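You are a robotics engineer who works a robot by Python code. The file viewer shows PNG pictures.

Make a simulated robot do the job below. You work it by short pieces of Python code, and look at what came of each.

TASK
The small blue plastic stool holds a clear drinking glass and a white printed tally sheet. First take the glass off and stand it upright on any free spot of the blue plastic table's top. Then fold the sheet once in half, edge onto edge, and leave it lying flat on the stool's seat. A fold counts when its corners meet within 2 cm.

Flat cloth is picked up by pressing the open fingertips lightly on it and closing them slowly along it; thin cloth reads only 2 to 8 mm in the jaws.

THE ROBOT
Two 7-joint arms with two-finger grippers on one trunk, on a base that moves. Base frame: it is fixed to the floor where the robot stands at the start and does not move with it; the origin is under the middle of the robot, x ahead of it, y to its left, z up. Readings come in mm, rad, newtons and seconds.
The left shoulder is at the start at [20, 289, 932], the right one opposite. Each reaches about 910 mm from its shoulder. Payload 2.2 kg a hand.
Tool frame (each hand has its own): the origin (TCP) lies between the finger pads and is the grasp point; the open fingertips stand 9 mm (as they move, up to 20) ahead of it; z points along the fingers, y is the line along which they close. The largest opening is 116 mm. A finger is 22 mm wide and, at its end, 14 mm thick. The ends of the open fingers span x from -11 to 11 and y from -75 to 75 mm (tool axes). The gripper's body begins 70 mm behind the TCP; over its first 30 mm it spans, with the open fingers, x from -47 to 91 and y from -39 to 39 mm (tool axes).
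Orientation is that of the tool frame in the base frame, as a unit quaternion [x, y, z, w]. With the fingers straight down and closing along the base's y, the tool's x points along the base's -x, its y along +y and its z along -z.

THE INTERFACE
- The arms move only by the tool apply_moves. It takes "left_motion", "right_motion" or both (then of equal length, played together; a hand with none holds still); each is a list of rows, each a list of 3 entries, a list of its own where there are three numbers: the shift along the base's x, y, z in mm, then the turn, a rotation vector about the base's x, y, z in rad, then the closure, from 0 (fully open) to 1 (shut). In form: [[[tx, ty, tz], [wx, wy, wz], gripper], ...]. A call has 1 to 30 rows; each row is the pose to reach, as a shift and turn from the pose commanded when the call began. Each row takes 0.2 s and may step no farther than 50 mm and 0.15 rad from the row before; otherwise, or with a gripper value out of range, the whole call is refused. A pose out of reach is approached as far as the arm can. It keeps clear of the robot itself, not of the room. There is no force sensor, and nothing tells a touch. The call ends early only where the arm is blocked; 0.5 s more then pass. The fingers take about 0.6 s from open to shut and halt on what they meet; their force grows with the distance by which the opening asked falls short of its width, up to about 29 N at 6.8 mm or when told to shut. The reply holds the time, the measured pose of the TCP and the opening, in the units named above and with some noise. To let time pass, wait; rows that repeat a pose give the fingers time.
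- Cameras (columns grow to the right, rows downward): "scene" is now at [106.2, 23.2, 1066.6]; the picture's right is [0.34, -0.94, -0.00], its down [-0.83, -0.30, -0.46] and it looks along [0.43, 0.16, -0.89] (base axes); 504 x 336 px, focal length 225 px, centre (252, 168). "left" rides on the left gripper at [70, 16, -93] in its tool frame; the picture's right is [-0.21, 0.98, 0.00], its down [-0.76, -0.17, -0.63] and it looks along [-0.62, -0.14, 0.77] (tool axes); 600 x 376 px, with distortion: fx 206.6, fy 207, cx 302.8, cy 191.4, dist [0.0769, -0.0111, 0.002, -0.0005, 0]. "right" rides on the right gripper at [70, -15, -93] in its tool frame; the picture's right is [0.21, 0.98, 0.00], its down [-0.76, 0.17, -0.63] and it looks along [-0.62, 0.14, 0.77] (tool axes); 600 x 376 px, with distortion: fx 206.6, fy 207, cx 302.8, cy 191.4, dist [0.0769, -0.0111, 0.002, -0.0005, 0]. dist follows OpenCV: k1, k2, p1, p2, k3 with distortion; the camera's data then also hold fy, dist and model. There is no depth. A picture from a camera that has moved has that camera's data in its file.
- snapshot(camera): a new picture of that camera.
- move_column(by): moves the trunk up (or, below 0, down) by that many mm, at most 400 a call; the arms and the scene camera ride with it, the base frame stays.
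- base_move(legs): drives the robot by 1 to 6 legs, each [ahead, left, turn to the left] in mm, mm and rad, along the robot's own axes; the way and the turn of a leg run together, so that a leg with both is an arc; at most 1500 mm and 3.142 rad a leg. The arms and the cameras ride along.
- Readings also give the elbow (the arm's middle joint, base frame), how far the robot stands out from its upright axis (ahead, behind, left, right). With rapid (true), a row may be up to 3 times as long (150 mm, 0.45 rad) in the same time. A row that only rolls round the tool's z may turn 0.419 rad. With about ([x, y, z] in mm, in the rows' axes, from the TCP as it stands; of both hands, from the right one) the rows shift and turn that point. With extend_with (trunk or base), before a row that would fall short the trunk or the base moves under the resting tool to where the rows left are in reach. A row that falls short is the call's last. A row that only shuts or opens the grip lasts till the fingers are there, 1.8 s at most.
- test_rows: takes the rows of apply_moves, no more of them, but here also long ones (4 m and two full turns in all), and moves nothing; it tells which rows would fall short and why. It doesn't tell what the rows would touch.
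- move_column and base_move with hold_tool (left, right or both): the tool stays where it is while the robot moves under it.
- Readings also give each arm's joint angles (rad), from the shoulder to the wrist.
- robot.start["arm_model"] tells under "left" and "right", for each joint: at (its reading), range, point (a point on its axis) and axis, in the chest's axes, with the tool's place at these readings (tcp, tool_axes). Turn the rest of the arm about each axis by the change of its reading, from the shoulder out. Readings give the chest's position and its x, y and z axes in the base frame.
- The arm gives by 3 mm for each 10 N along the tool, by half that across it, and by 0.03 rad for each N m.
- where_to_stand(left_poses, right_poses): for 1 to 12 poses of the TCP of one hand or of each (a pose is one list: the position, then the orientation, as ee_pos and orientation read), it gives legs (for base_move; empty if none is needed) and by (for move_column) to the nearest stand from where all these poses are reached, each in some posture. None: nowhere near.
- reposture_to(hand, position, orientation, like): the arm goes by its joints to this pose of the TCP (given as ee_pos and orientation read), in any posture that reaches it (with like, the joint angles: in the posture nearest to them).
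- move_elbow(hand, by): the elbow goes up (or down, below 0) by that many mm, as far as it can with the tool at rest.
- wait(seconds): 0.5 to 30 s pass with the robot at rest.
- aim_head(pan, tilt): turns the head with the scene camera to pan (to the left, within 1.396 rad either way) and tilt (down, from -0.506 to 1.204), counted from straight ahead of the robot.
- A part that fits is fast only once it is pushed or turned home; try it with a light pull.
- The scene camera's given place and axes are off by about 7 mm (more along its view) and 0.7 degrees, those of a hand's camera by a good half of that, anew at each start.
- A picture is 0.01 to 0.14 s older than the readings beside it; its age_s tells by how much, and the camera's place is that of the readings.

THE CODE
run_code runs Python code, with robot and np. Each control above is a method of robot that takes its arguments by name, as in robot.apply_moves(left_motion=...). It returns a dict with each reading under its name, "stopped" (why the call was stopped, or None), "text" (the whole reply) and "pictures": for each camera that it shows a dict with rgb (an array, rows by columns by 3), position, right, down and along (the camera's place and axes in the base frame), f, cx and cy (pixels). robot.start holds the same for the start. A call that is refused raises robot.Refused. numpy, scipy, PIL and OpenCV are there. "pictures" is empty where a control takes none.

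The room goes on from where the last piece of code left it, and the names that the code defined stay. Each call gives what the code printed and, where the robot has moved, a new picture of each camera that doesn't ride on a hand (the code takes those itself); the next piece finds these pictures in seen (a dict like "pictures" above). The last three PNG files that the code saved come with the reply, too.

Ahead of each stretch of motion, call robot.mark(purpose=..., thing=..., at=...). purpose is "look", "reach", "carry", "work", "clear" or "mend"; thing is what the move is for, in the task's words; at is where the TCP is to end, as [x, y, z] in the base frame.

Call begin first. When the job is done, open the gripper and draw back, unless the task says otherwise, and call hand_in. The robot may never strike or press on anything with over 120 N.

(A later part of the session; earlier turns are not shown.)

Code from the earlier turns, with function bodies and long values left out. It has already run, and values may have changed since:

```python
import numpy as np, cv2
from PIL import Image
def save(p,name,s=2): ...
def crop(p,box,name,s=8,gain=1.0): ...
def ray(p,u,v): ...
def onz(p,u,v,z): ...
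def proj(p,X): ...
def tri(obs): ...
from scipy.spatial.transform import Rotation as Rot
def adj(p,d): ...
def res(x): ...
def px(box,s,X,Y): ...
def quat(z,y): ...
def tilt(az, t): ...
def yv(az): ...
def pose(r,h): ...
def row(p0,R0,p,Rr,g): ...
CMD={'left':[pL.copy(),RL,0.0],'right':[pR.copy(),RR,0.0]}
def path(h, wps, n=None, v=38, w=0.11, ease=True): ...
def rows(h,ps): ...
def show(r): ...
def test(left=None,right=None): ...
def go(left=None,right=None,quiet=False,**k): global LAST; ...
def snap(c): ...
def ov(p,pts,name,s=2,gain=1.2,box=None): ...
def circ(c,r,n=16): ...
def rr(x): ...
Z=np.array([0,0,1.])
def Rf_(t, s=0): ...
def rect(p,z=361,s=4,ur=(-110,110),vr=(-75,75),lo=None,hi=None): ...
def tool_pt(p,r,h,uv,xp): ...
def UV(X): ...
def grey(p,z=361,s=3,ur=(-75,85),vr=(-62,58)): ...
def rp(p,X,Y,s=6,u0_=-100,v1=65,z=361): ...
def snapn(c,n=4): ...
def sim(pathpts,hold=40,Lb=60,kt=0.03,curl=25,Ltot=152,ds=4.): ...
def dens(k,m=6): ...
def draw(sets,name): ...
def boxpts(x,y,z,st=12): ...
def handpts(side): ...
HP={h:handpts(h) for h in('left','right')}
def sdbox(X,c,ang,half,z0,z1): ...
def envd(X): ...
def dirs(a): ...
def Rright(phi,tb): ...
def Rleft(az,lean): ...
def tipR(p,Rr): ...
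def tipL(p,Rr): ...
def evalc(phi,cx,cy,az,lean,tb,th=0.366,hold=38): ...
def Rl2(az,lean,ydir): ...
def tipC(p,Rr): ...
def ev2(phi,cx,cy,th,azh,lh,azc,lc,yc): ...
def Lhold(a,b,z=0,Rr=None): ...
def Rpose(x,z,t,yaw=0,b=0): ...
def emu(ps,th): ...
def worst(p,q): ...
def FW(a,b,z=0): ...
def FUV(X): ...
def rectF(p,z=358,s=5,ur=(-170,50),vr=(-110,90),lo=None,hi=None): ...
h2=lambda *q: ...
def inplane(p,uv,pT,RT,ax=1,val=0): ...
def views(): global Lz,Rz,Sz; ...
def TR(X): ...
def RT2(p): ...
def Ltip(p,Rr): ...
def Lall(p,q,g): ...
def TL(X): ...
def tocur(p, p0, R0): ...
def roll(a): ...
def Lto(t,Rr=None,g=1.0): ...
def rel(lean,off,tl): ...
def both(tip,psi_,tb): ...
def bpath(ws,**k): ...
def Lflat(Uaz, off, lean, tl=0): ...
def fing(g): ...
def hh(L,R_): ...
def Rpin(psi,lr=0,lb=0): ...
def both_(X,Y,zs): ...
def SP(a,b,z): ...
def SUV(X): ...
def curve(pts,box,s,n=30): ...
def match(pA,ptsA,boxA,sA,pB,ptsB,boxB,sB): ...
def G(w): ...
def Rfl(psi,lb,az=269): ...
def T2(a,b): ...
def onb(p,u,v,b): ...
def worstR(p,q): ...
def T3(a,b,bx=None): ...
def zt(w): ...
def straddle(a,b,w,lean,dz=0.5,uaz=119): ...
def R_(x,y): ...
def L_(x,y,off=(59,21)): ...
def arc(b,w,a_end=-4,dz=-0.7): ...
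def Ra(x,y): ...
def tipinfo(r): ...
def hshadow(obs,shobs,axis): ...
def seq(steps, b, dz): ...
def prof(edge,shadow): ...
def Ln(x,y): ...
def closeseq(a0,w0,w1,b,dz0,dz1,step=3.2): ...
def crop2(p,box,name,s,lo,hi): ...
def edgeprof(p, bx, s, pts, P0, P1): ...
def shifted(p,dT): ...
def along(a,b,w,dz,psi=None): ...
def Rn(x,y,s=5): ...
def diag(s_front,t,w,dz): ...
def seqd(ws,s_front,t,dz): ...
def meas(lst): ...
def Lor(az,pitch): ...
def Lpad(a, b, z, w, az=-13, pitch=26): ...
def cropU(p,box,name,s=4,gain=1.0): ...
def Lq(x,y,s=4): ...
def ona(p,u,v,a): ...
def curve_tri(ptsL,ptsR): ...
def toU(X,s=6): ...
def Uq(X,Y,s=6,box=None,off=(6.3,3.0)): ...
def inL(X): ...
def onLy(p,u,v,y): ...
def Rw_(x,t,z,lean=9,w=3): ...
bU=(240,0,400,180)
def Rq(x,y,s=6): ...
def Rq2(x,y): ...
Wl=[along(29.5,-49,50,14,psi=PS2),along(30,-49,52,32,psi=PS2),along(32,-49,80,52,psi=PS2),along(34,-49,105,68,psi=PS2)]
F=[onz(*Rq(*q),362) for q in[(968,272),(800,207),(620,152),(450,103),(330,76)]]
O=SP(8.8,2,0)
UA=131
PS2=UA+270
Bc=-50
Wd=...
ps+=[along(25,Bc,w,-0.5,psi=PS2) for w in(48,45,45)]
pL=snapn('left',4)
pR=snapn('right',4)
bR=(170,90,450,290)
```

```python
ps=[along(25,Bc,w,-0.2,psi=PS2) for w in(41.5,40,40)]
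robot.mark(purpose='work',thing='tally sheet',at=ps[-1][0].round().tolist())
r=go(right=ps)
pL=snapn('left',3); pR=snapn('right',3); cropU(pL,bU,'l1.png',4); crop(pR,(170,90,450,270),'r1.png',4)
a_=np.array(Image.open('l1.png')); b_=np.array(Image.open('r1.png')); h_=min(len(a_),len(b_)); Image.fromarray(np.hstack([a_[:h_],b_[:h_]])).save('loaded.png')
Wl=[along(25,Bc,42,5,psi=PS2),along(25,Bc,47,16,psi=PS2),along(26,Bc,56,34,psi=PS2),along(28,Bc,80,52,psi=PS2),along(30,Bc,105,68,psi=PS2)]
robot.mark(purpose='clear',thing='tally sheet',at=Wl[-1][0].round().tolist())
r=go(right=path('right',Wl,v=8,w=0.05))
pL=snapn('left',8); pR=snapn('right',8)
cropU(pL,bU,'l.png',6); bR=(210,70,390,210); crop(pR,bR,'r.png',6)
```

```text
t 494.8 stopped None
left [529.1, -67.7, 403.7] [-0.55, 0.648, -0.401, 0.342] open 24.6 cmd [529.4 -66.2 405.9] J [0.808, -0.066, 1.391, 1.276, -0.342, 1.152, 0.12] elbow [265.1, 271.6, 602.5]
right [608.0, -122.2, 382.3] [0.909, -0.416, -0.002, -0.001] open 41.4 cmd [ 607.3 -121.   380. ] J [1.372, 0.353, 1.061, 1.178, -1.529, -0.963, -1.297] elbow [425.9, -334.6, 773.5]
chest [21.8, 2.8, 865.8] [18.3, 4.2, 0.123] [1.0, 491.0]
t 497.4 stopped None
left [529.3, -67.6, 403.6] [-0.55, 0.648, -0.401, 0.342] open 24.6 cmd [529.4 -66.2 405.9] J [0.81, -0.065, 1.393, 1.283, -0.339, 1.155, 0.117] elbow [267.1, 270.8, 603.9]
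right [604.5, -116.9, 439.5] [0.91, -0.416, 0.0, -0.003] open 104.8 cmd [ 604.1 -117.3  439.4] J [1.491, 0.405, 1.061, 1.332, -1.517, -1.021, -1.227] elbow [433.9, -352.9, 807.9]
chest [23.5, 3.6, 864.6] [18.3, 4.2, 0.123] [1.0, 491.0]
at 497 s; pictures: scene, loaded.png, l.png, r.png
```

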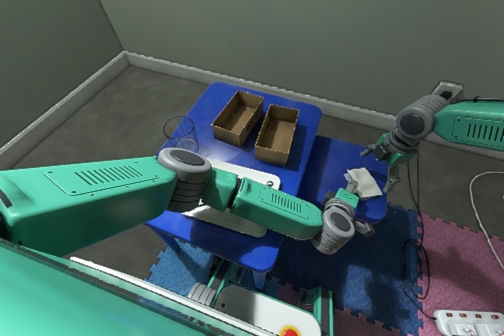

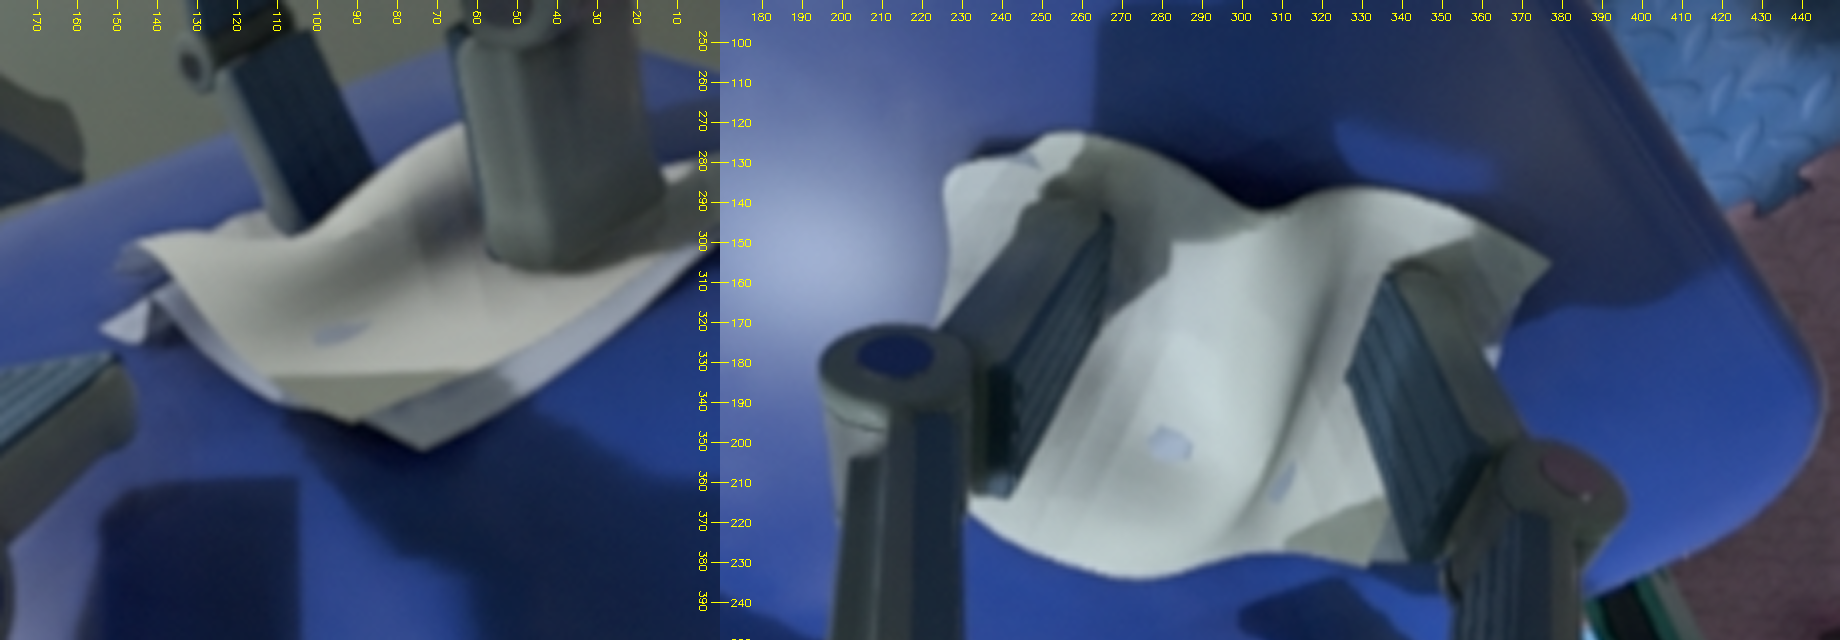

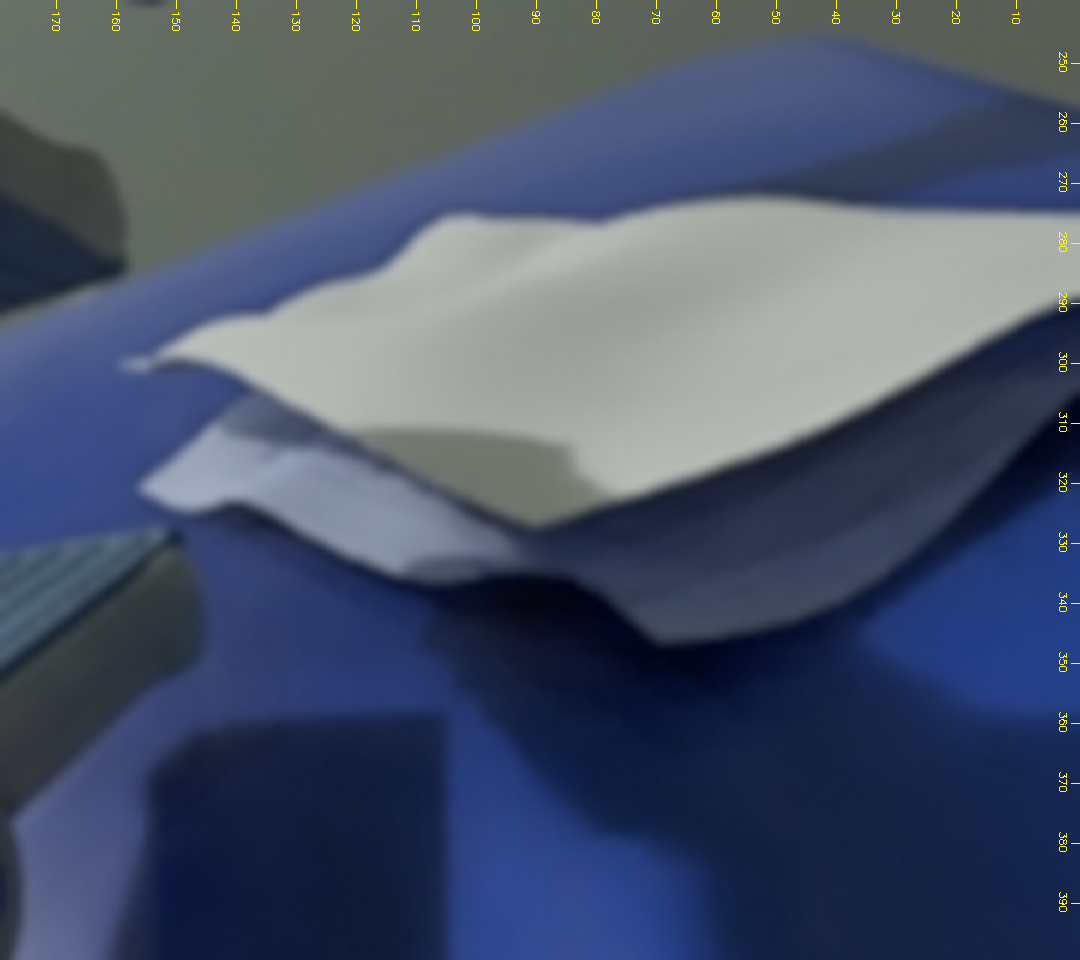

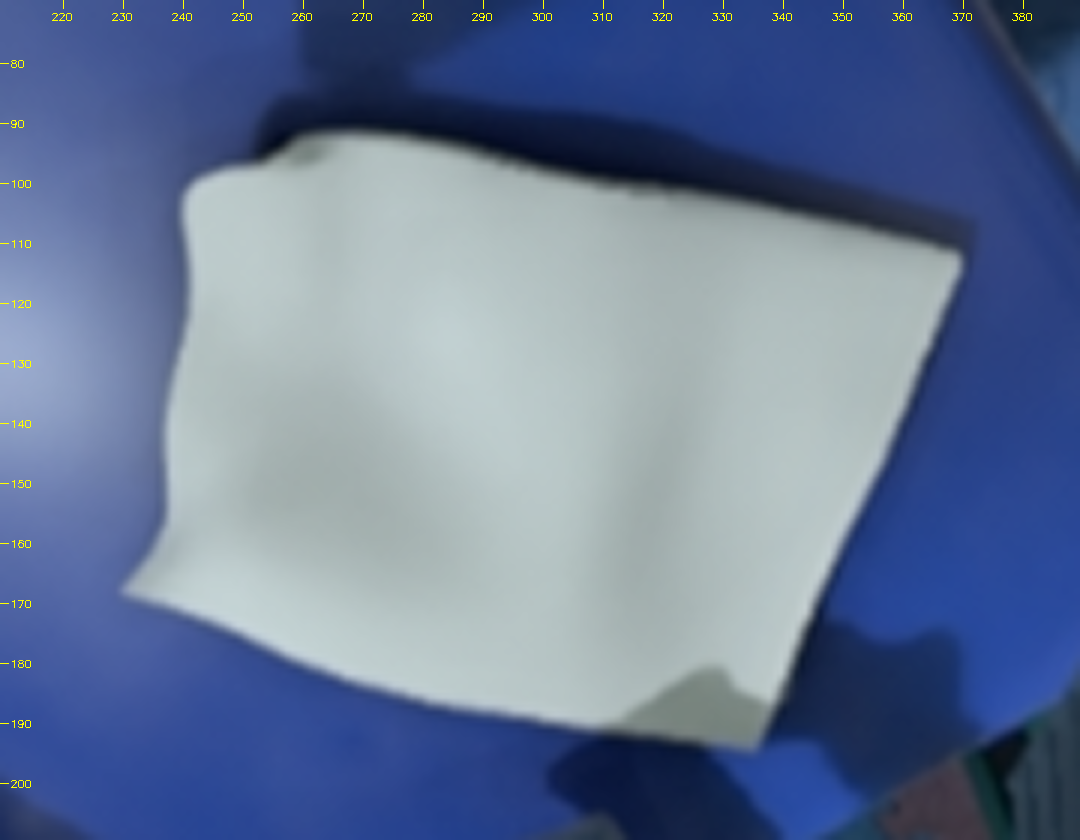

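```python
P={}
for nm,a,b in[('topfar',(120,592),(118,365)),('topnear',(757,750),(537,528)),('ear',(188,190),(450,215))]:
    X,e=tri([Rq(*a),Uq(*b)]); P[nm]=X; print(nm,SUV(X).tolist(),e)
print('botfar',[SUV(onz(*Uq(138,488),z)).tolist() for z in(360,362,364,366)])
print('botnear',[SUV(onz(*Uq(660,645),z)).tolist() for z in(362,364,366,368)])
print([SUV(onz(*Rq(*q),365)).tolist() for q in[(963,257),(800,215),(620,187),(480,152),(340,130)]])
```

```text
topfar [69.4, -103.9, 380.0] [0.8, 0.8]
topnear [79.8, -3.3, 377.3] [1.2, 1.2]
ear [11.1, -94.8, 377.8] [2.3, 2.3]
botfar [[75.5, -101.0, 360.0], [77.2, -95.9, 362.0], [79.0, -90.8, 364.0], [80.8, -85.6, 366.0]]
botnear [[73.1, -1.2, 362.0], [75.1, 1.3, 364.0], [77.0, 3.7, 366.0], [78.9, 6.2, 368.0]]
[[4.0, 0.4, 365.0], [3.4, -22.2, 365.0], [4.9, -45.7, 365.0], [4.7, -63.8, 365.0], [6.1, -81.1, 365.0]]
at 497 s; pictures: none, as the robot has not moved
```

```python
edgeR=[(120,592),(180,608),(240,630),(300,665),(360,686),(430,705),(520,717),(600,731),(680,741),(757,750)]
for o in curve_tri([(150,362),(180,358),(220,368),(255,388),(310,418),(370,450),(430,480),(490,510),(537,528)],edgeR): print(o)
# bottom edge, assumed on the line between its corners in plan
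Bn=onz(*Uq(660,645),366); Bf=onz(*Uq(138,488),362)
n=np.cross(Bf-Bn,Z); n/=np.linalg.norm(n)
for q in[(138,488),(190,512),(235,502),(290,525),(350,560),(420,585),(480,582),(550,574),(600,595),(660,645)]:
    o,d=ray(*Uq(*q)); print(SUV(o+d*((Bn-o)@n)/(d@n)).tolist())
crop2(pR,(222,82,378,202),'a.png',7,120,205)
```

```text
([73.8, -78.6, 384.6], 0.0)
([74.8, -65.8, 386.8], 0.0)
([75.7, -54.0, 386.7], 0.0)
([76.4, -45.8, 385.1], 0.1)
([77.9, -33.4, 383.3], 0.0)
([78.9, -22.6, 381.5], 0.0)
([79.5, -14.1, 379.9], 0.1)
([80.0, -6.2, 378.6], 0.1)
([79.8, -3.3, 377.3], 1.2)
[77.2, -95.9, 362.0]
[77.2, -79.4, 361.0]
[77.2, -62.9, 366.1]
[77.1, -50.3, 365.3]
[77.1, -39.4, 363.0]
[77.1, -27.2, 363.0]
[77.0, -16.6, 366.4]
[77.0, -6.0, 370.2]
[77.0, -0.8, 369.5]
[77.0, 3.7, 366.0]
at 497 s; pictures: a.png
```

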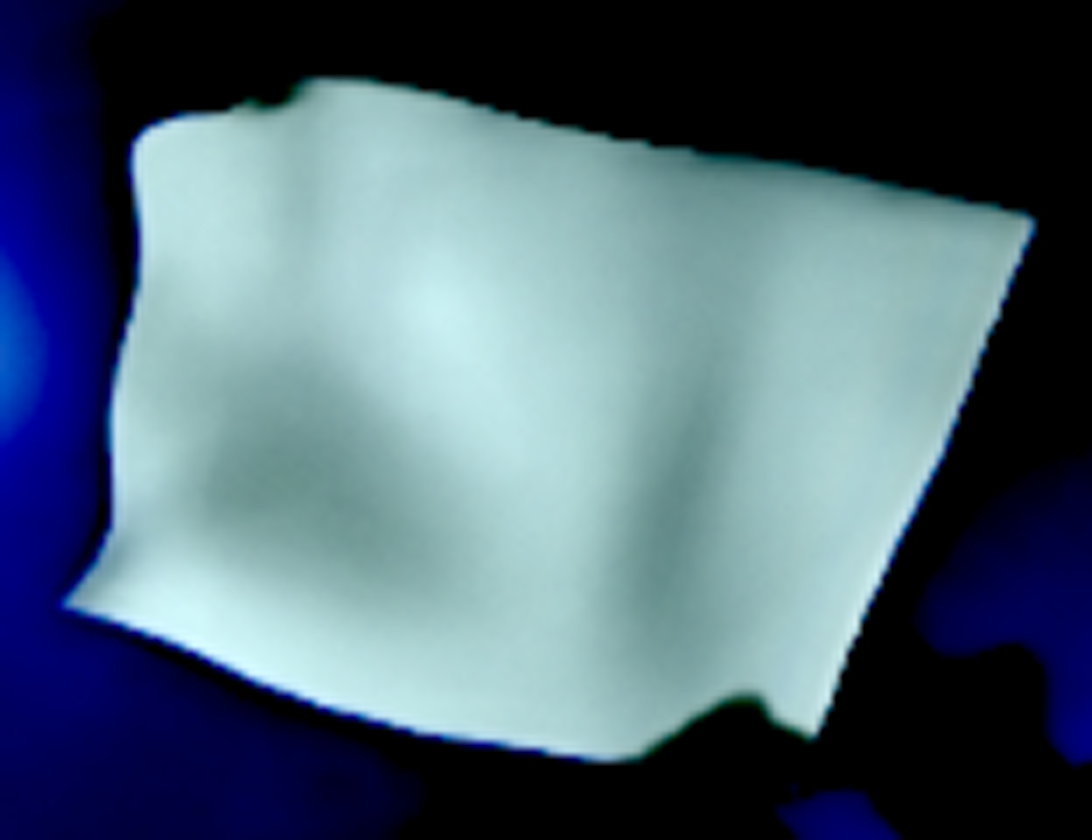

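```python
pL=snapn('left',6); pR=snapn('right',6); pS=snapn('scene',4)
cropU(pL,bU,'L.png',6); crop(pR,bR,'R.png',6)
crop(pS,(0,0,504,336),'S.png',2)
```

```text
at 497 s; pictures: L.png, R.png, S.png
```

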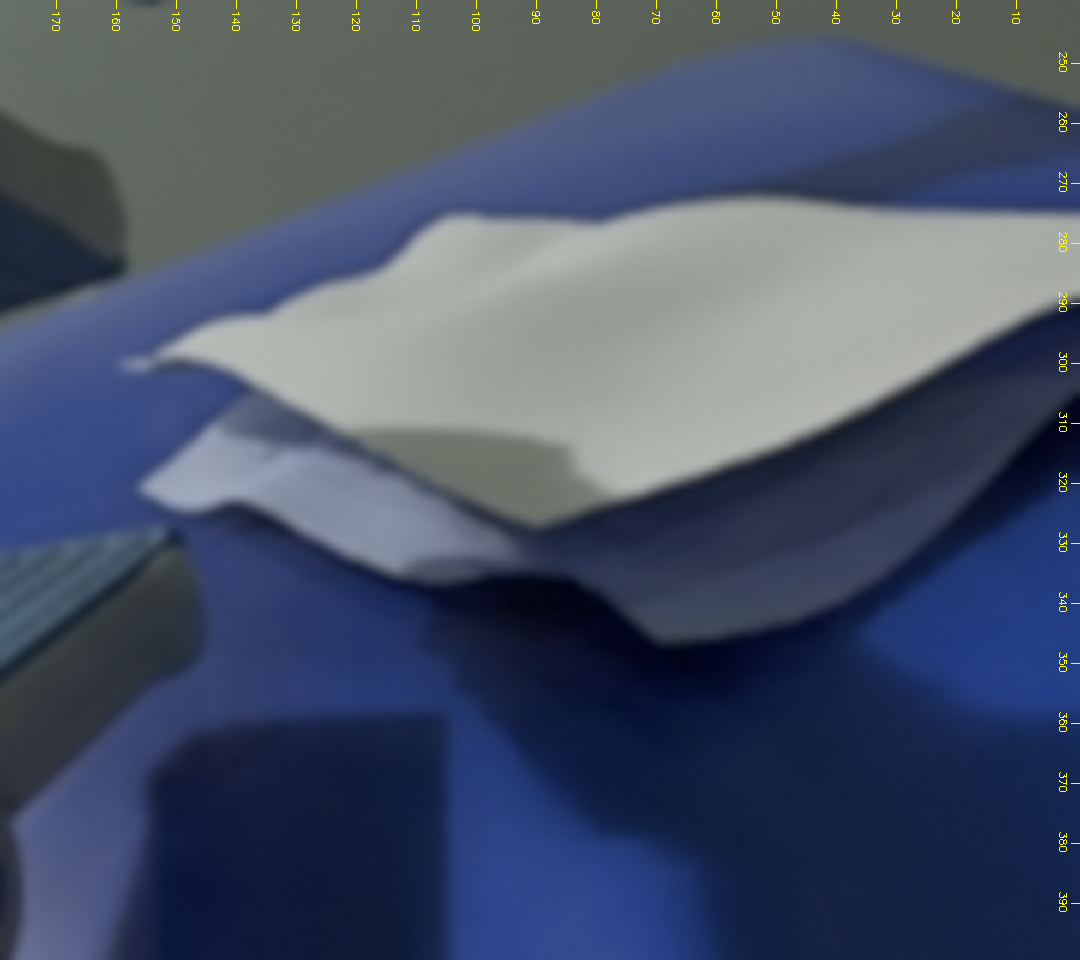

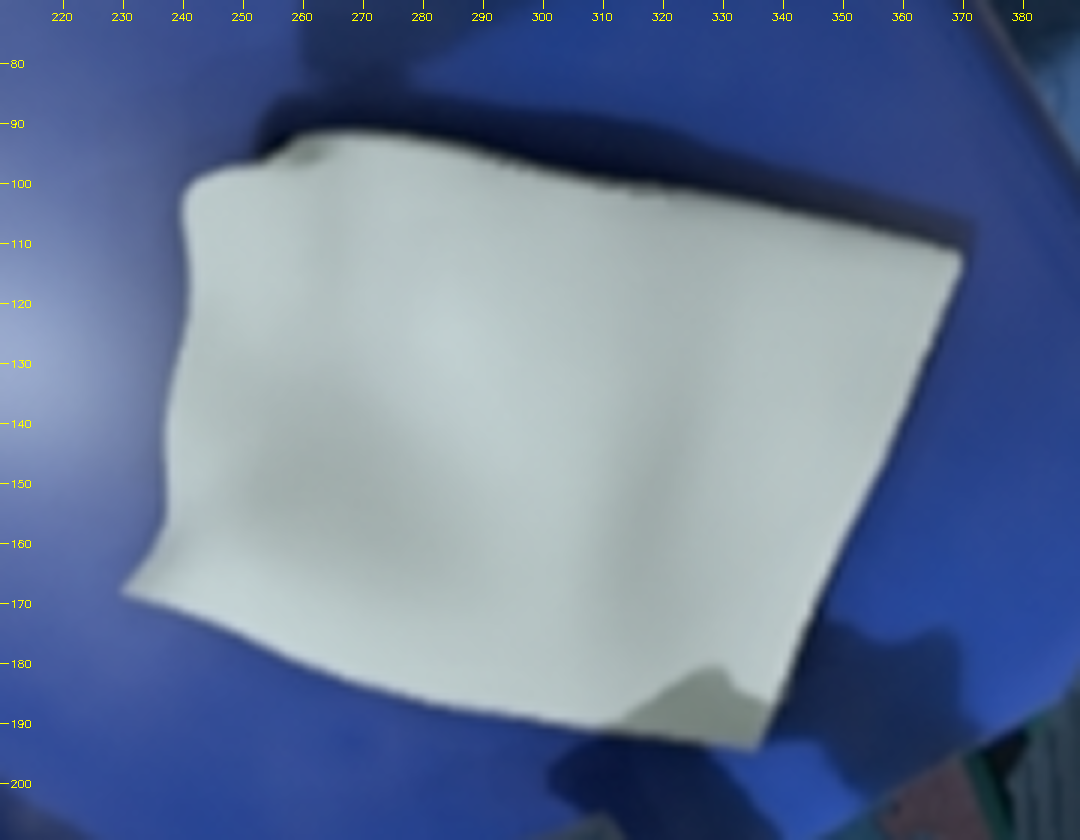

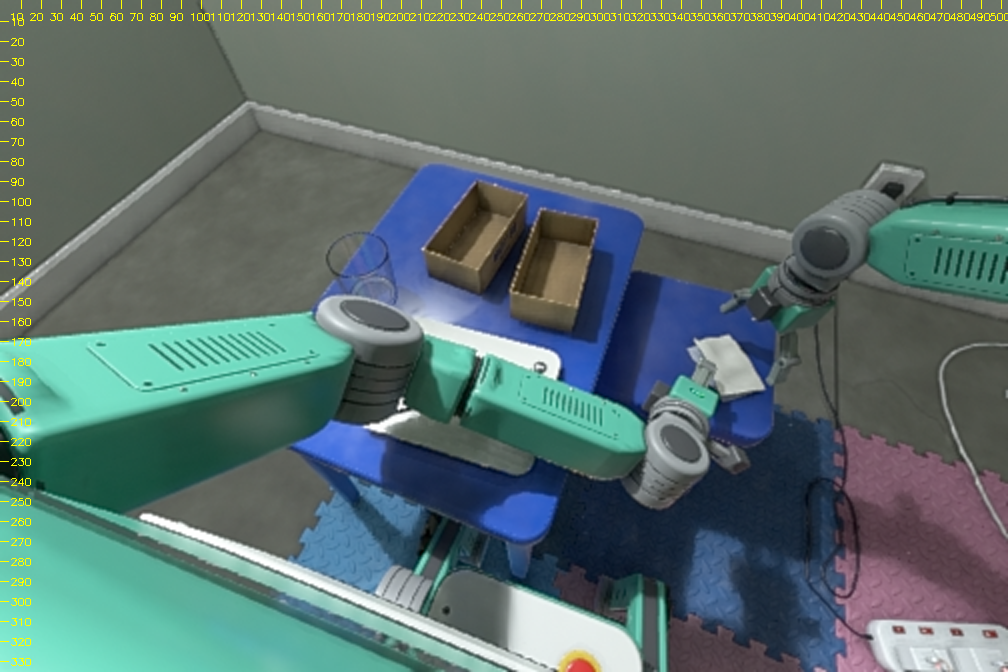

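```python
a0,b0=25,-50
w1=along(a0-1,b0,51,24,psi=PS2); w2=along(a0,b0,51,-0.4,psi=PS2)
ps=path('right',[w1],v=30)+[]
CM0=list(CMD['right'])
CMD['right']=[w1[0],w1[1],w1[2]]
ps2=path('right',[w2],n=5)
CMD['right']=CM0
ps=ps+ps2
print(len(ps),[hh(CMD['left'],p)[0] for p in ps])
print(test(right=ps))
```

```text
8 [np.float64(52.5), np.float64(49.4), np.float64(50.3), np.float64(48.8), np.float64(44.4), np.float64(39.4), np.float64(35.9), np.float64(34.4)]
every row is in reach
at 497 s; pictures: scene
```

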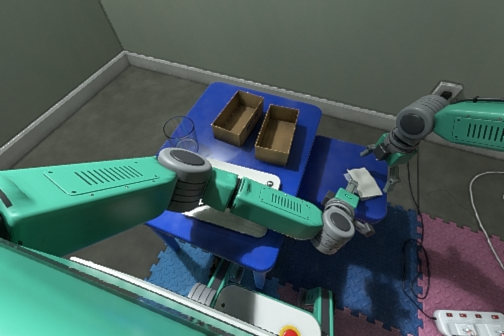

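```python
robot.mark(purpose='work',thing='white printed tally sheet',at=[float(x) for x in w2[0]])
ps=path('right',[along(a0,b0,51,26,psi=PS2),w2],n=10)
ps=[(p,q,G(51)) for p,q,g in ps]
print([round(p[0][2]-w2[0][2],1) for p in ps])
r=go(right=ps)
pL=snapn('left',4); pR=snapn('right',4)
cropU(pL,(220,0,400,190),'L.png',5); crop(pR,(170,70,430,300),'R.png',4)
```

```text
[np.float64(57.1), np.float64(51.4), np.float64(44.3), np.float64(37.2), np.float64(30.1), np.float64(23.0), np.float64(15.8), np.float64(8.6), np.float64(2.9), np.float64(0.0)]
t 499.7 stopped None
left [529.1, -67.7, 403.9] [-0.55, 0.648, -0.401, 0.342] open 24.6 cmd [529.4 -66.2 405.9] J [0.808, -0.066, 1.391, 1.278, -0.34, 1.152, 0.119] elbow [265.5, 272.4, 604.0]
right [607.5, -122.5, 380.4] [0.909, -0.416, -0.003, -0.002] open 51.8 cmd [ 607.3 -121.   379.4] J [1.374, 0.353, 1.056, 1.176, -1.522, -0.958, -1.3] elbow [428.6, -335.6, 773.2]
chest [23.1, 2.6, 865.6] [18.3, 4.2, 0.123] [1.0, 491.0]
at 500 s; pictures: scene, L.png, R.png
```

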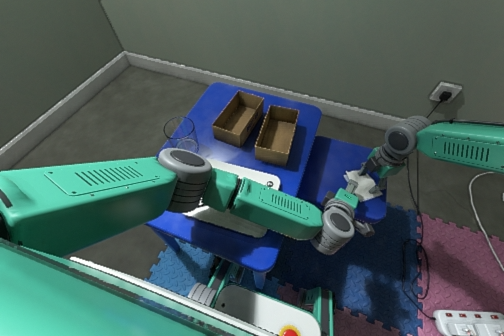

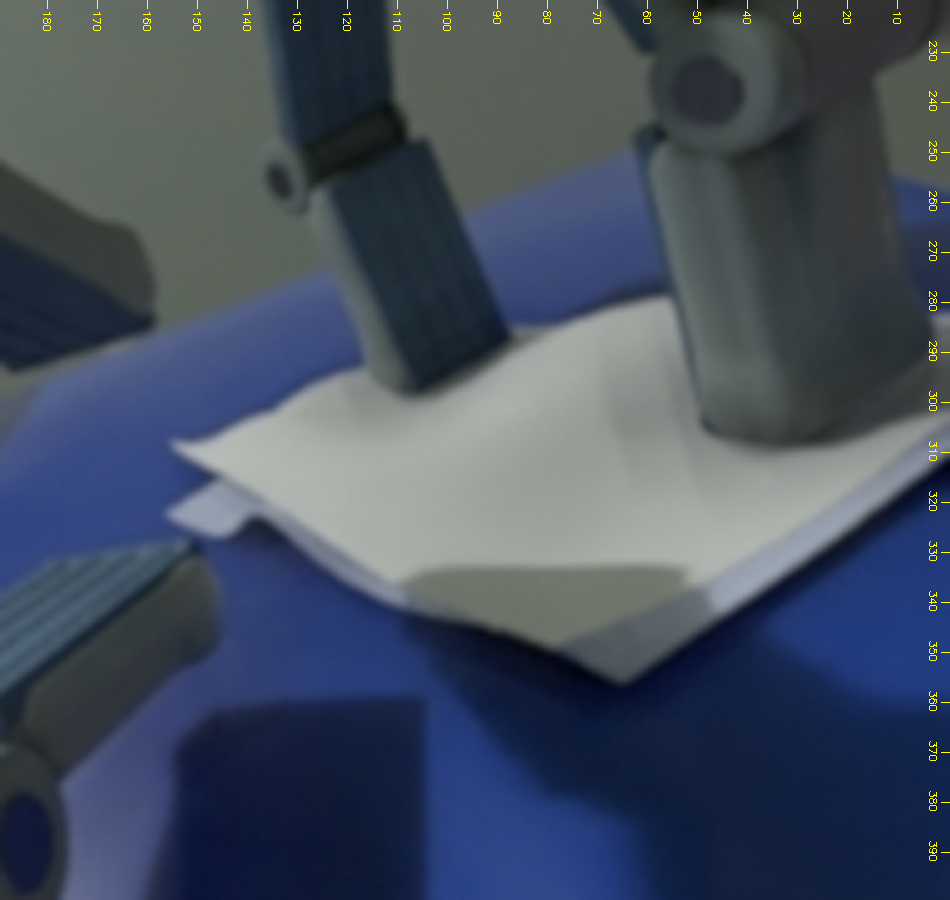

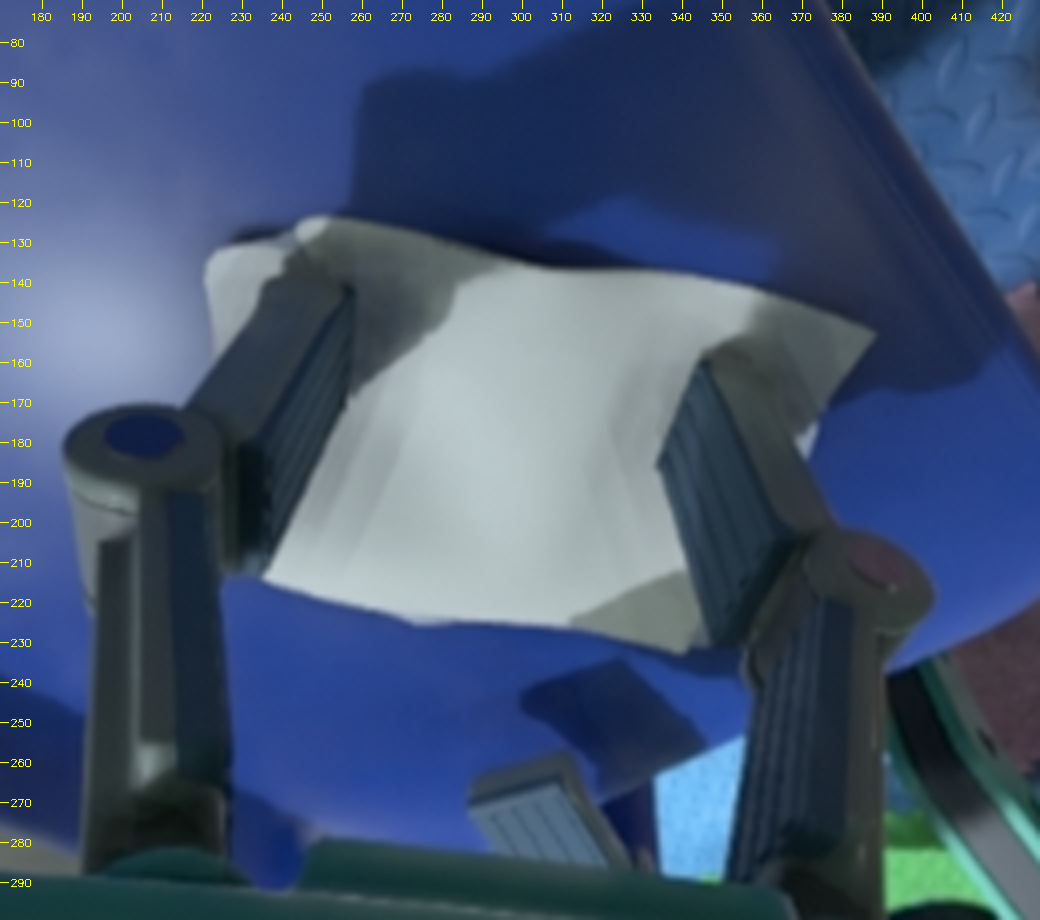

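```python
ws=[48,44.5,41,37.5]
ps=[along(a0,b0,w,-0.4,psi=PS2) for w in ws]
r=go(right=ps)
pL=snapn('left',4); pR=snapn('right',4)
cropU(pL,(220,0,400,190),'L.png',5); crop(pR,(170,70,430,300),'R.png',4)
```

```text
t 501.5 stopped None
left [529.1, -67.8, 403.7] [-0.55, 0.648, -0.401, 0.342] open 24.6 cmd [529.4 -66.2 405.9] J [0.808, -0.066, 1.391, 1.276, -0.34, 1.152, 0.119] elbow [267.0, 270.5, 603.8]
right [608.2, -121.3, 382.5] [0.909, -0.416, 0.0, -0.001] open 37.0 cmd [ 607.3 -121.   379.9] J [1.377, 0.351, 1.052, 1.18, -1.522, -0.958, -1.295] elbow [428.6, -335.6, 773.2]
chest [23.0, 2.6, 865.5] [18.3, 4.2, 0.123] [1.0, 491.0]
at 501 s; pictures: scene, L.png, R.png
```

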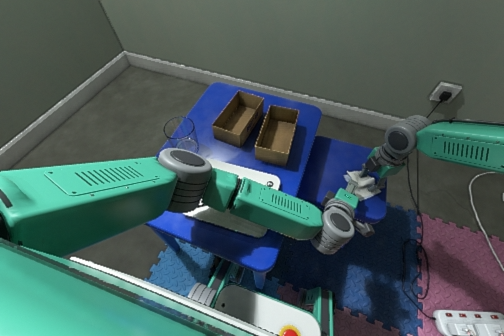

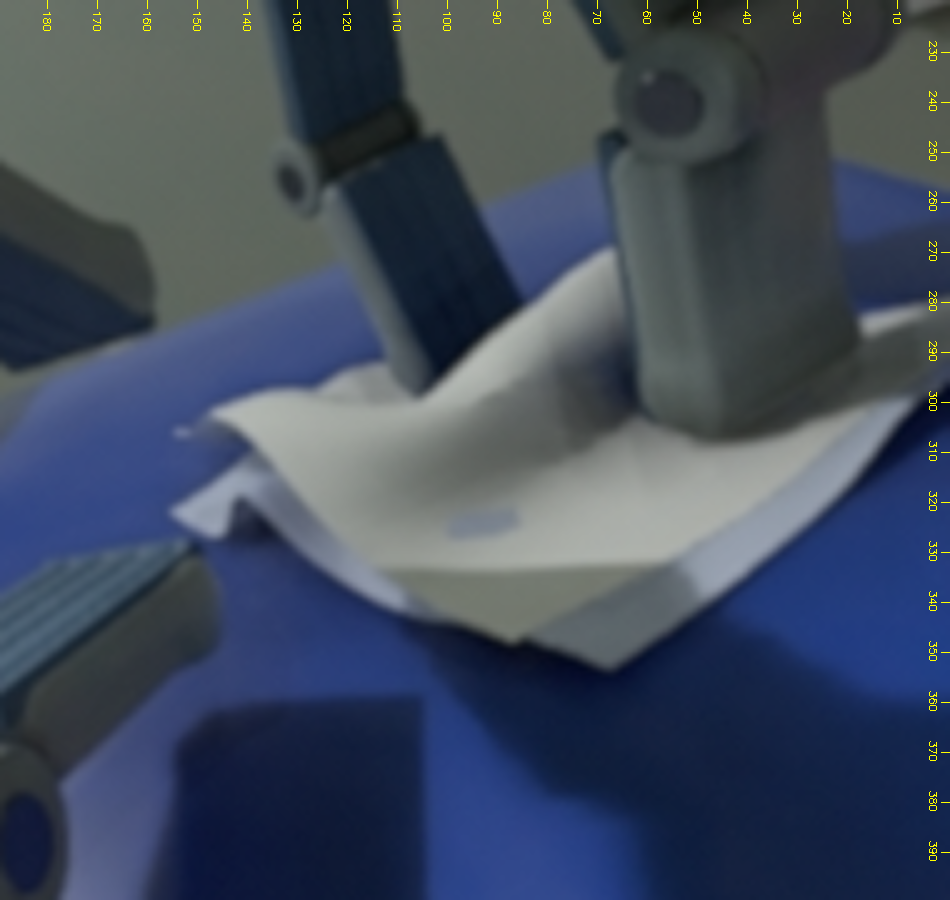

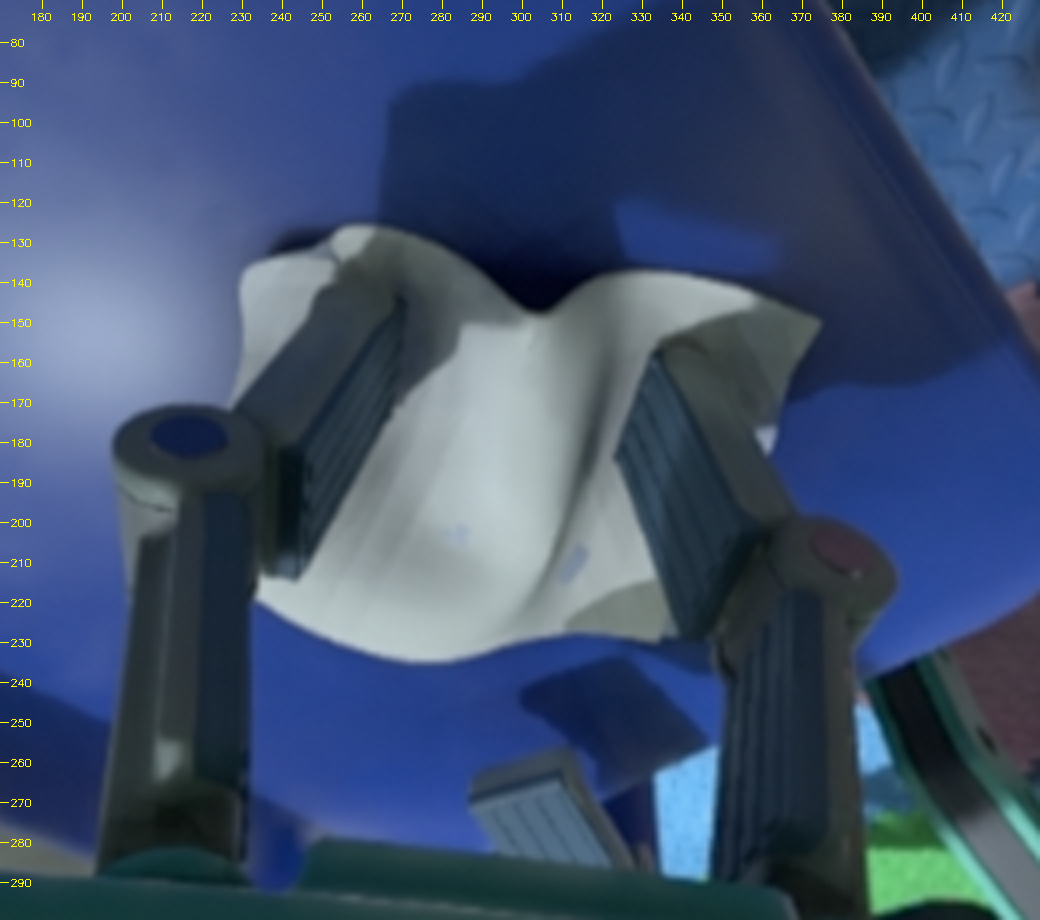

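```python
bx=(220,0,400,190); bxr=(170,70,430,300)
def U5(X,Y): return Uq(X,Y,s=5,box=bx)
def R4(x,y): return (pR,)+px(bxr,4,x,y)
X,e=tri([U5(215,412),R4(430,660)]); print('free crest',SUV(X),e)
X,e=tri([U5(612,247),R4(538,318)]); print('fold crest',SUV(X),e)
X,e=tri([U5(515,645),R4(668,640)]); print('top near',SUV(X),e)
print('bottom far',SUV(onz(*U5(170,513),362)),'top far',SUV(onb(*U5(175,432),-99)),'bottom near',SUV(onz(*U5(610,670),363)))
```

```text
free crest [ 73.3 -59.1 382.7] [3.8, 3.8]
fold crest [  4.  -53.7 378.1] [1.2, 1.2]
top near [ 77.7  -8.7 361.3] [0.3, 0.3]
bottom far [ 78.1 -92.1 362. ] top far [ 67.8 -99.  373.4] bottom near [ 77.7   4.5 363. ]
at 501 s; pictures: none, as the robot has not moved
```

```python
wv=along(30,-50,105,68,psi=PS2)
robot.mark(purpose='clear',thing='white printed tally sheet',at=[float(x) for x in wv[0]])
ps=[along(a0,b0,37.5,dz,psi=PS2) for dz in (1.5,4,8,14)]+[along(26,b0,50,26,psi=PS2),along(28,b0,75,44,psi=PS2),along(29,b0,97,60,psi=PS2),wv]
print([hh(CMD['left'],p)[0] for p in ps])
r=go(right=ps)
pL=snapn('left',6); pR=snapn('right',6)
cropU(pL,bU,'L.png',6); crop(pR,bR,'R.png',6)
```

```text
[np.float64(35.5), np.float64(36.9), np.float64(39.3), np.float64(43.3), np.float64(48.3), np.float64(49.2), np.float64(53.6), np.float64(56.3)]
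t 503.4 stopped None
left [529.2, -67.7, 403.5] [-0.55, 0.648, -0.401, 0.342] open 24.6 cmd [529.4 -66.2 405.9] J [0.806, -0.068, 1.391, 1.272, -0.344, 1.15, 0.122] elbow [263.2, 269.7, 603.4]
right [604.4, -118.4, 439.7] [0.91, -0.415, 0.001, -0.004] open 104.9 cmd [ 604.1 -117.3  439.4] J [1.485, 0.405, 1.066, 1.328, -1.524, -1.021, -1.225] elbow [427.7, -353.6, 812.1]
chest [23.2, 2.5, 867.7] [18.3, 4.2, 0.123] [1.0, 491.0]
at 503 s; pictures: scene, L.png, R.png
```

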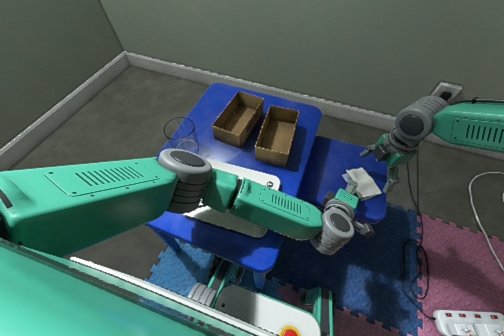

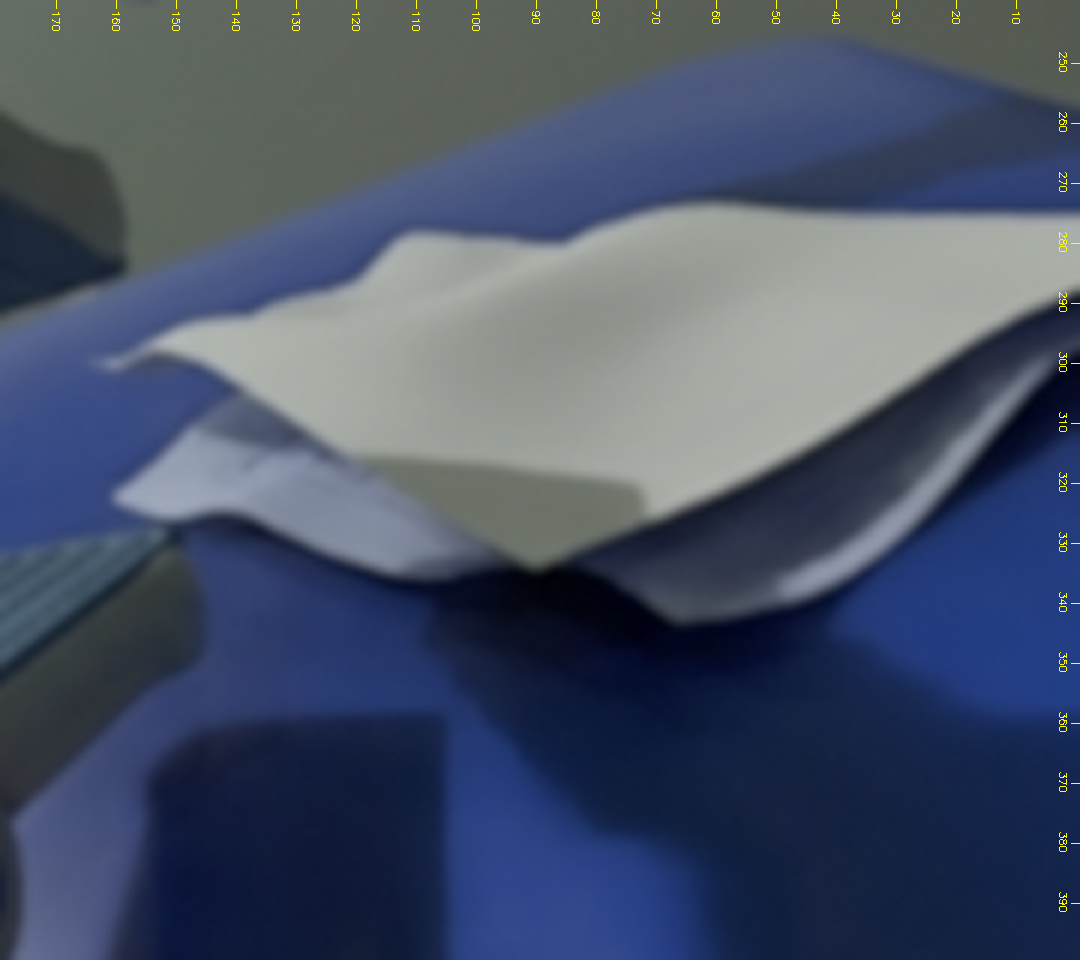

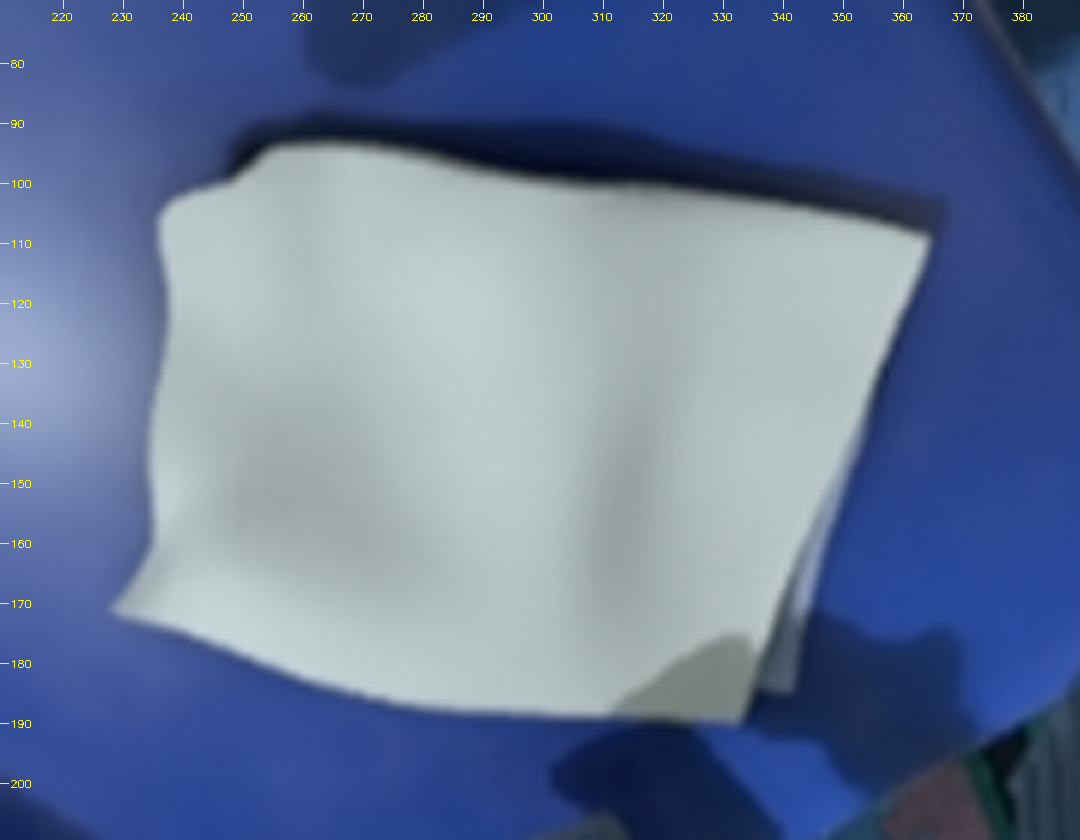

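```python
def corners(tnL,tnR,tfL,tfR,bfL,bnL,bnR=None,zb=362):
    tn,e1=tri([Uq(*tnL),Rq(*tnR)]); tf,e2=tri([Uq(*tfL),Rq(*tfR)])
    bf=onz(*Uq(*bfL),zb)
    if bnR: bn,e3=tri([Uq(*bnL),Rq(*bnR)])
    else: bn,e3=onz(*Uq(*bnL),366),None
    print('top near',SUV(tn),e1,'bottom near',SUV(bn),e3,'gap',np.linalg.norm(tn-bn).round(1))
    print('top far',SUV(tf),e2,'bottom far',SUV(bf),'gap',np.linalg.norm(tf-bf).round(1))
    o,d=ray(*Uq(*bfL)); v=tf-o; print('least possible far gap',np.linalg.norm(v-d*(v@d)/(d@d)).round(1))
    for z in(359,361,364): print(z,SUV(onz(*Uq(*bfL),z)),np.linalg.norm(tf-onz(*Uq(*bfL),z)).round(1))
corners((538,572),(743,724),(90,362),(110,610),(113,497),(675,625),(793,692))
print('free edge',curve_tri([(120,368),(155,350),(200,362),(260,402),(330,445),(400,488),(470,530)],[(110,610),(200,635),(300,675),(430,708),(600,716),(743,724)]))
print('far edge',curve_tri([(200,322),(255,314),(300,297),(355,283),(410,233)],[(110,610),(155,540),(148,440),(168,300),(160,215)]))
print('near edge',curve_tri([(650,518),(750,470),(850,410),(950,350),(1050,298)],[(743,724),(790,570),(840,470),(880,370),(932,237)]))
```

```text
top near [ 79.5  -6.1 371.9] [1.5, 1.5] bottom near [ 75.3   2.  366.4] [1.4, 1.4] gap 10.7
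top far [  72.3 -106.9  381.9] [0.7, 0.7] bottom far [ 81.  -97.9 362. ] gap 23.5
least possible far gap 23.2
359 [  78.4 -105.7  359. ] 23.7
361 [  80.1 -100.5  361. ] 23.2
364 [ 82.7 -92.7 364. ] 25.1
free edge [([75.6, -85.4, 384.0], 0.0), ([75.0, -71.8, 387.7], 0.0), ([76.1, -57.5, 387.5], 0.1), ([77.1, -44.4, 383.7], 0.0), ([77.9, -31.4, 380.2], 0.0), ([78.6, -20.9, 377.2], 0.1), ([79.1, -11.4, 374.8], 0.1)]
far edge [([52.9, -102.2, 379.4], 0.0), ([43.0, -103.0, 375.7], 0.0), ([34.7, -102.1, 374.7], 0.0), ([24.1, -102.4, 371.9], 0.0), ([15.1, -100.2, 376.8], 2.2)]
near edge [([64.9, -7.1, 368.9], 0.1), ([52.9, -7.6, 367.4], 0.1), ([41.5, -6.7, 367.7], 0.0), ([29.7, -6.3, 367.9], 0.0), ([17.8, -6.1, 367.3], 0.1)]
at 503 s; pictures: none, as the robot has not moved
```

```python
for q in[(113,497),(160,460),(195,430),(245,395)]:
    print(q,[SUV(onb(*Uq(*q),b)).tolist() for b in(-96,-99,-102)])
print('bottom free edge',[SUV(ona(*Uq(*q),79)).tolist() for q in[(165,521),(235,513),(300,545),(400,578),(450,580),(500,567),(590,575)]])
for (a,b,dz,psi,lean) in[(40,-150,15,360,0),(30,-130,25,360,0),(20,-125,20,315,0),(40,-110,35,360,15),(35,-105,35,340,15)]:
    q=Rfl(UA+psi,0,0); xh=q.apply([1,0,0]); q=Rot.from_rotvec(np.cross(Z,xh)*np.radians(lean))*q
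    P=(SP(a,b,359.4+dz+zt(100)),q,G(100))
    cam=P[0]+q.apply([70,-15,-93])
    print((a,b,dz,psi,lean),'cam',SUV(cam),hh(CMD['left'],P)[0],test(right=[P])[:200])
```

```text
(113, 497) [[81.6, -96.0, 362.7], [80.6, -99.0, 361.6], [79.6, -102.0, 360.4]]
(160, 460) [[71.7, -96.0, 364.2], [70.6, -99.0, 363.0], [69.5, -102.0, 361.9]]
(195, 430) [[64.2, -96.0, 365.6], [62.9, -99.0, 364.5], [61.6, -102.0, 363.4]]
(245, 395) [[53.8, -96.0, 366.5], [52.3, -99.0, 365.4], [50.9, -102.0, 364.4]]
bottom free edge [[79.0, -85.7, 359.0], [79.0, -59.8, 366.1], [79.0, -45.7, 364.5], [79.0, -26.7, 365.1], [79.0, -17.9, 367.3], [79.0, -9.3, 371.2], [79.0, 1.8, 373.4]]
(40, -150, 15, 360, 0) cam [  55.  -220.   480.6] 77.1 right hand would fall short: row 1 (row 1: joint 7 at its end (1 is at the shoulder); short by 9.0 mm and 0.122 rad; another posture of the arm reaches the last pose; with extend_with the robot looks 
(30, -130, 25, 360, 0) cam [  45.  -200.   490.6] 65.1 right hand would fall short: row 1 (row 1: joint 7 at its end (1 is at the shoulder); short by 4.0 mm and 0.07 rad; another posture of the arm reaches the last pose; with extend_with the robot looks f
(20, -125, 20, 315, 0) cam [ -18.9 -185.1  485.6] 80.9 every row is in reach
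(40, -110, 35, 360, 15) cam [  55.  -201.7  479.4] 46.2 right hand would fall short: row 1 (row 1: joint 7 at its end (1 is at the shoulder); short by 8.0 mm and 0.157 rad; another posture of the arm reaches the last pose; with extend_with the robot looks 
(35, -105, 35, 340, 15) cam [  17.7 -196.3  479.4] 60.9 every row is in reach
at 503 s; pictures: scene
```

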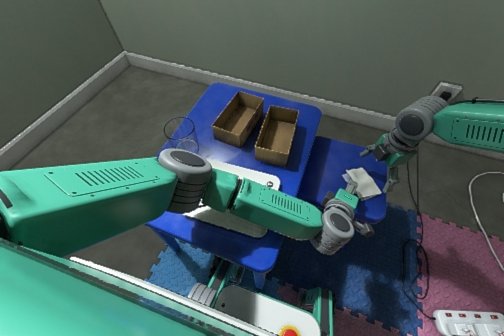

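```python
def leanP(a,b,dz,psi,lean,w=100):
    q=Rfl(UA+psi,0,0); xh=q.apply([1,0,0]); q=Rot.from_rotvec(np.cross(Z,xh)*np.radians(lean))*q
    return (SP(a,b,359.4+dz+zt(w)),q,G(w))
for arg in[(40,-100,30,335,30),(40,-100,30,330,25),(35,-110,25,325,25),(40,-95,32,340,25),(30,-110,25,315,30)]:
    P=leanP(*arg); cam=P[0]+P[1].apply([70,-15,-93])
    low=(P[1].apply(np.vstack([HP['right'],fing(P[2])]))+P[0])[:,2].min()
    print(arg,'cam',SUV(cam),'low',round(low),hh(CMD['left'],P)[0],test(right=path('right',[P]))[:160])
print([ (j['range']) for j in robot.start['arm_model']['right']['joints']] if 'joints' in robot.start['arm_model']['right'] else robot.start['arm_model']['right'].keys())
```

```text
(40, -100, 30, 335, 30) cam [   8.3 -203.4  448.2] low 380 57.0 right hand would fall short: row 11, 12, 13, 14 (row 11: the arm is stretched; short by 8.0 mm and 0.122 rad; no clear posture reaches the last pose from here; 
(40, -100, 30, 330, 25) cam [   1.6 -196.5  457.4] low 380 62.9 right hand would fall short: row 11, 12, 13 (row 11: the arm is stretched; short by 7.0 mm and 0.105 rad; no clear posture reaches the last pose from here; it d
(35, -110, 25, 325, 25) cam [ -11.6 -202.8  452.4] low 375 78.1 right hand would fall short: row 10, 11, 12 (row 10: the arm is stretched; short by 11.0 mm and 0.122 rad; no clear posture reaches the last pose from here; it 
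(40, -95, 32, 340, 25) cam [  19.  -196.7  459.4] low 382 49.2 right hand would fall short: row 13, 14, 15 (row 13: the arm is stretched; short by 7.0 mm and 0.087 rad; no clear posture reaches the last pose from here; it d
(30, -110, 25, 315, 30) cam [ -35.1 -196.4  443.2] low 375 86.1 right hand would fall short: row 8, 9, 10, 11 (row 8: the arm is stretched; short by 6.0 mm and 0.07 rad; no clear posture reaches the last pose from here; it d
dict_keys(['at', 'range', 'point', 'axis', 'slides', 'tcp', 'tool_axes'])
at 503 s; pictures: scene
```

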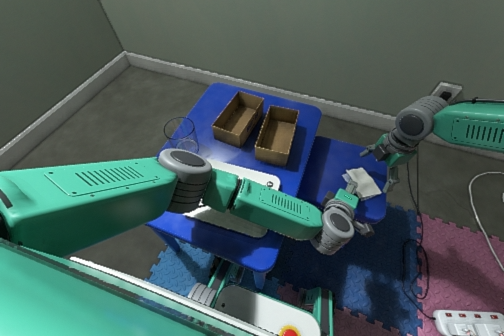

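```python
P=leanP(38,-108,32,338,15)
ps=path('right',[P],w=0.125)
print(len(ps),min(hh(CMD['left'],p)[0] for p in ps),[round((p[1].apply(fing(p[2]))+p[0])[:,2].min()) for p in ps],test(right=ps)[:200])
if 'every row' in test(right=ps):
    robot.mark(purpose='look',thing='white printed tally sheet',at=[float(x) for x in P[0]])
    r=go(right=ps)
    pL=snapn('left',6); pR=snapn('right',8)
    crop(pR,(190,60,420,260),'R.png',5)
```

```text
13 55.6 [418, 414, 411, 407, 403, 400, 397, 394, 391, 388, 385, 383, 382] every row is in reach
t 506.8 stopped None
left [529.3, -67.6, 403.8] [-0.55, 0.648, -0.401, 0.342] open 24.6 cmd [529.4 -66.2 405.9] J [0.81, -0.066, 1.393, 1.279, -0.34, 1.154, 0.117] elbow [265.9, 273.2, 601.2]
right [641.4, -74.4, 404.4] [0.978, 0.164, -0.13, 0.021] open 100.2 cmd [642.6 -73.2 404.6] J [1.218, -0.101, 1.293, 0.225, -1.379, -1.433, -3.012] elbow [399.5, -173.8, 722.1]
chest [23.4, 3.7, 865.4] [18.3, 4.2, 0.123] [1.0, 491.0]
at 507 s; pictures: scene, R.png
```

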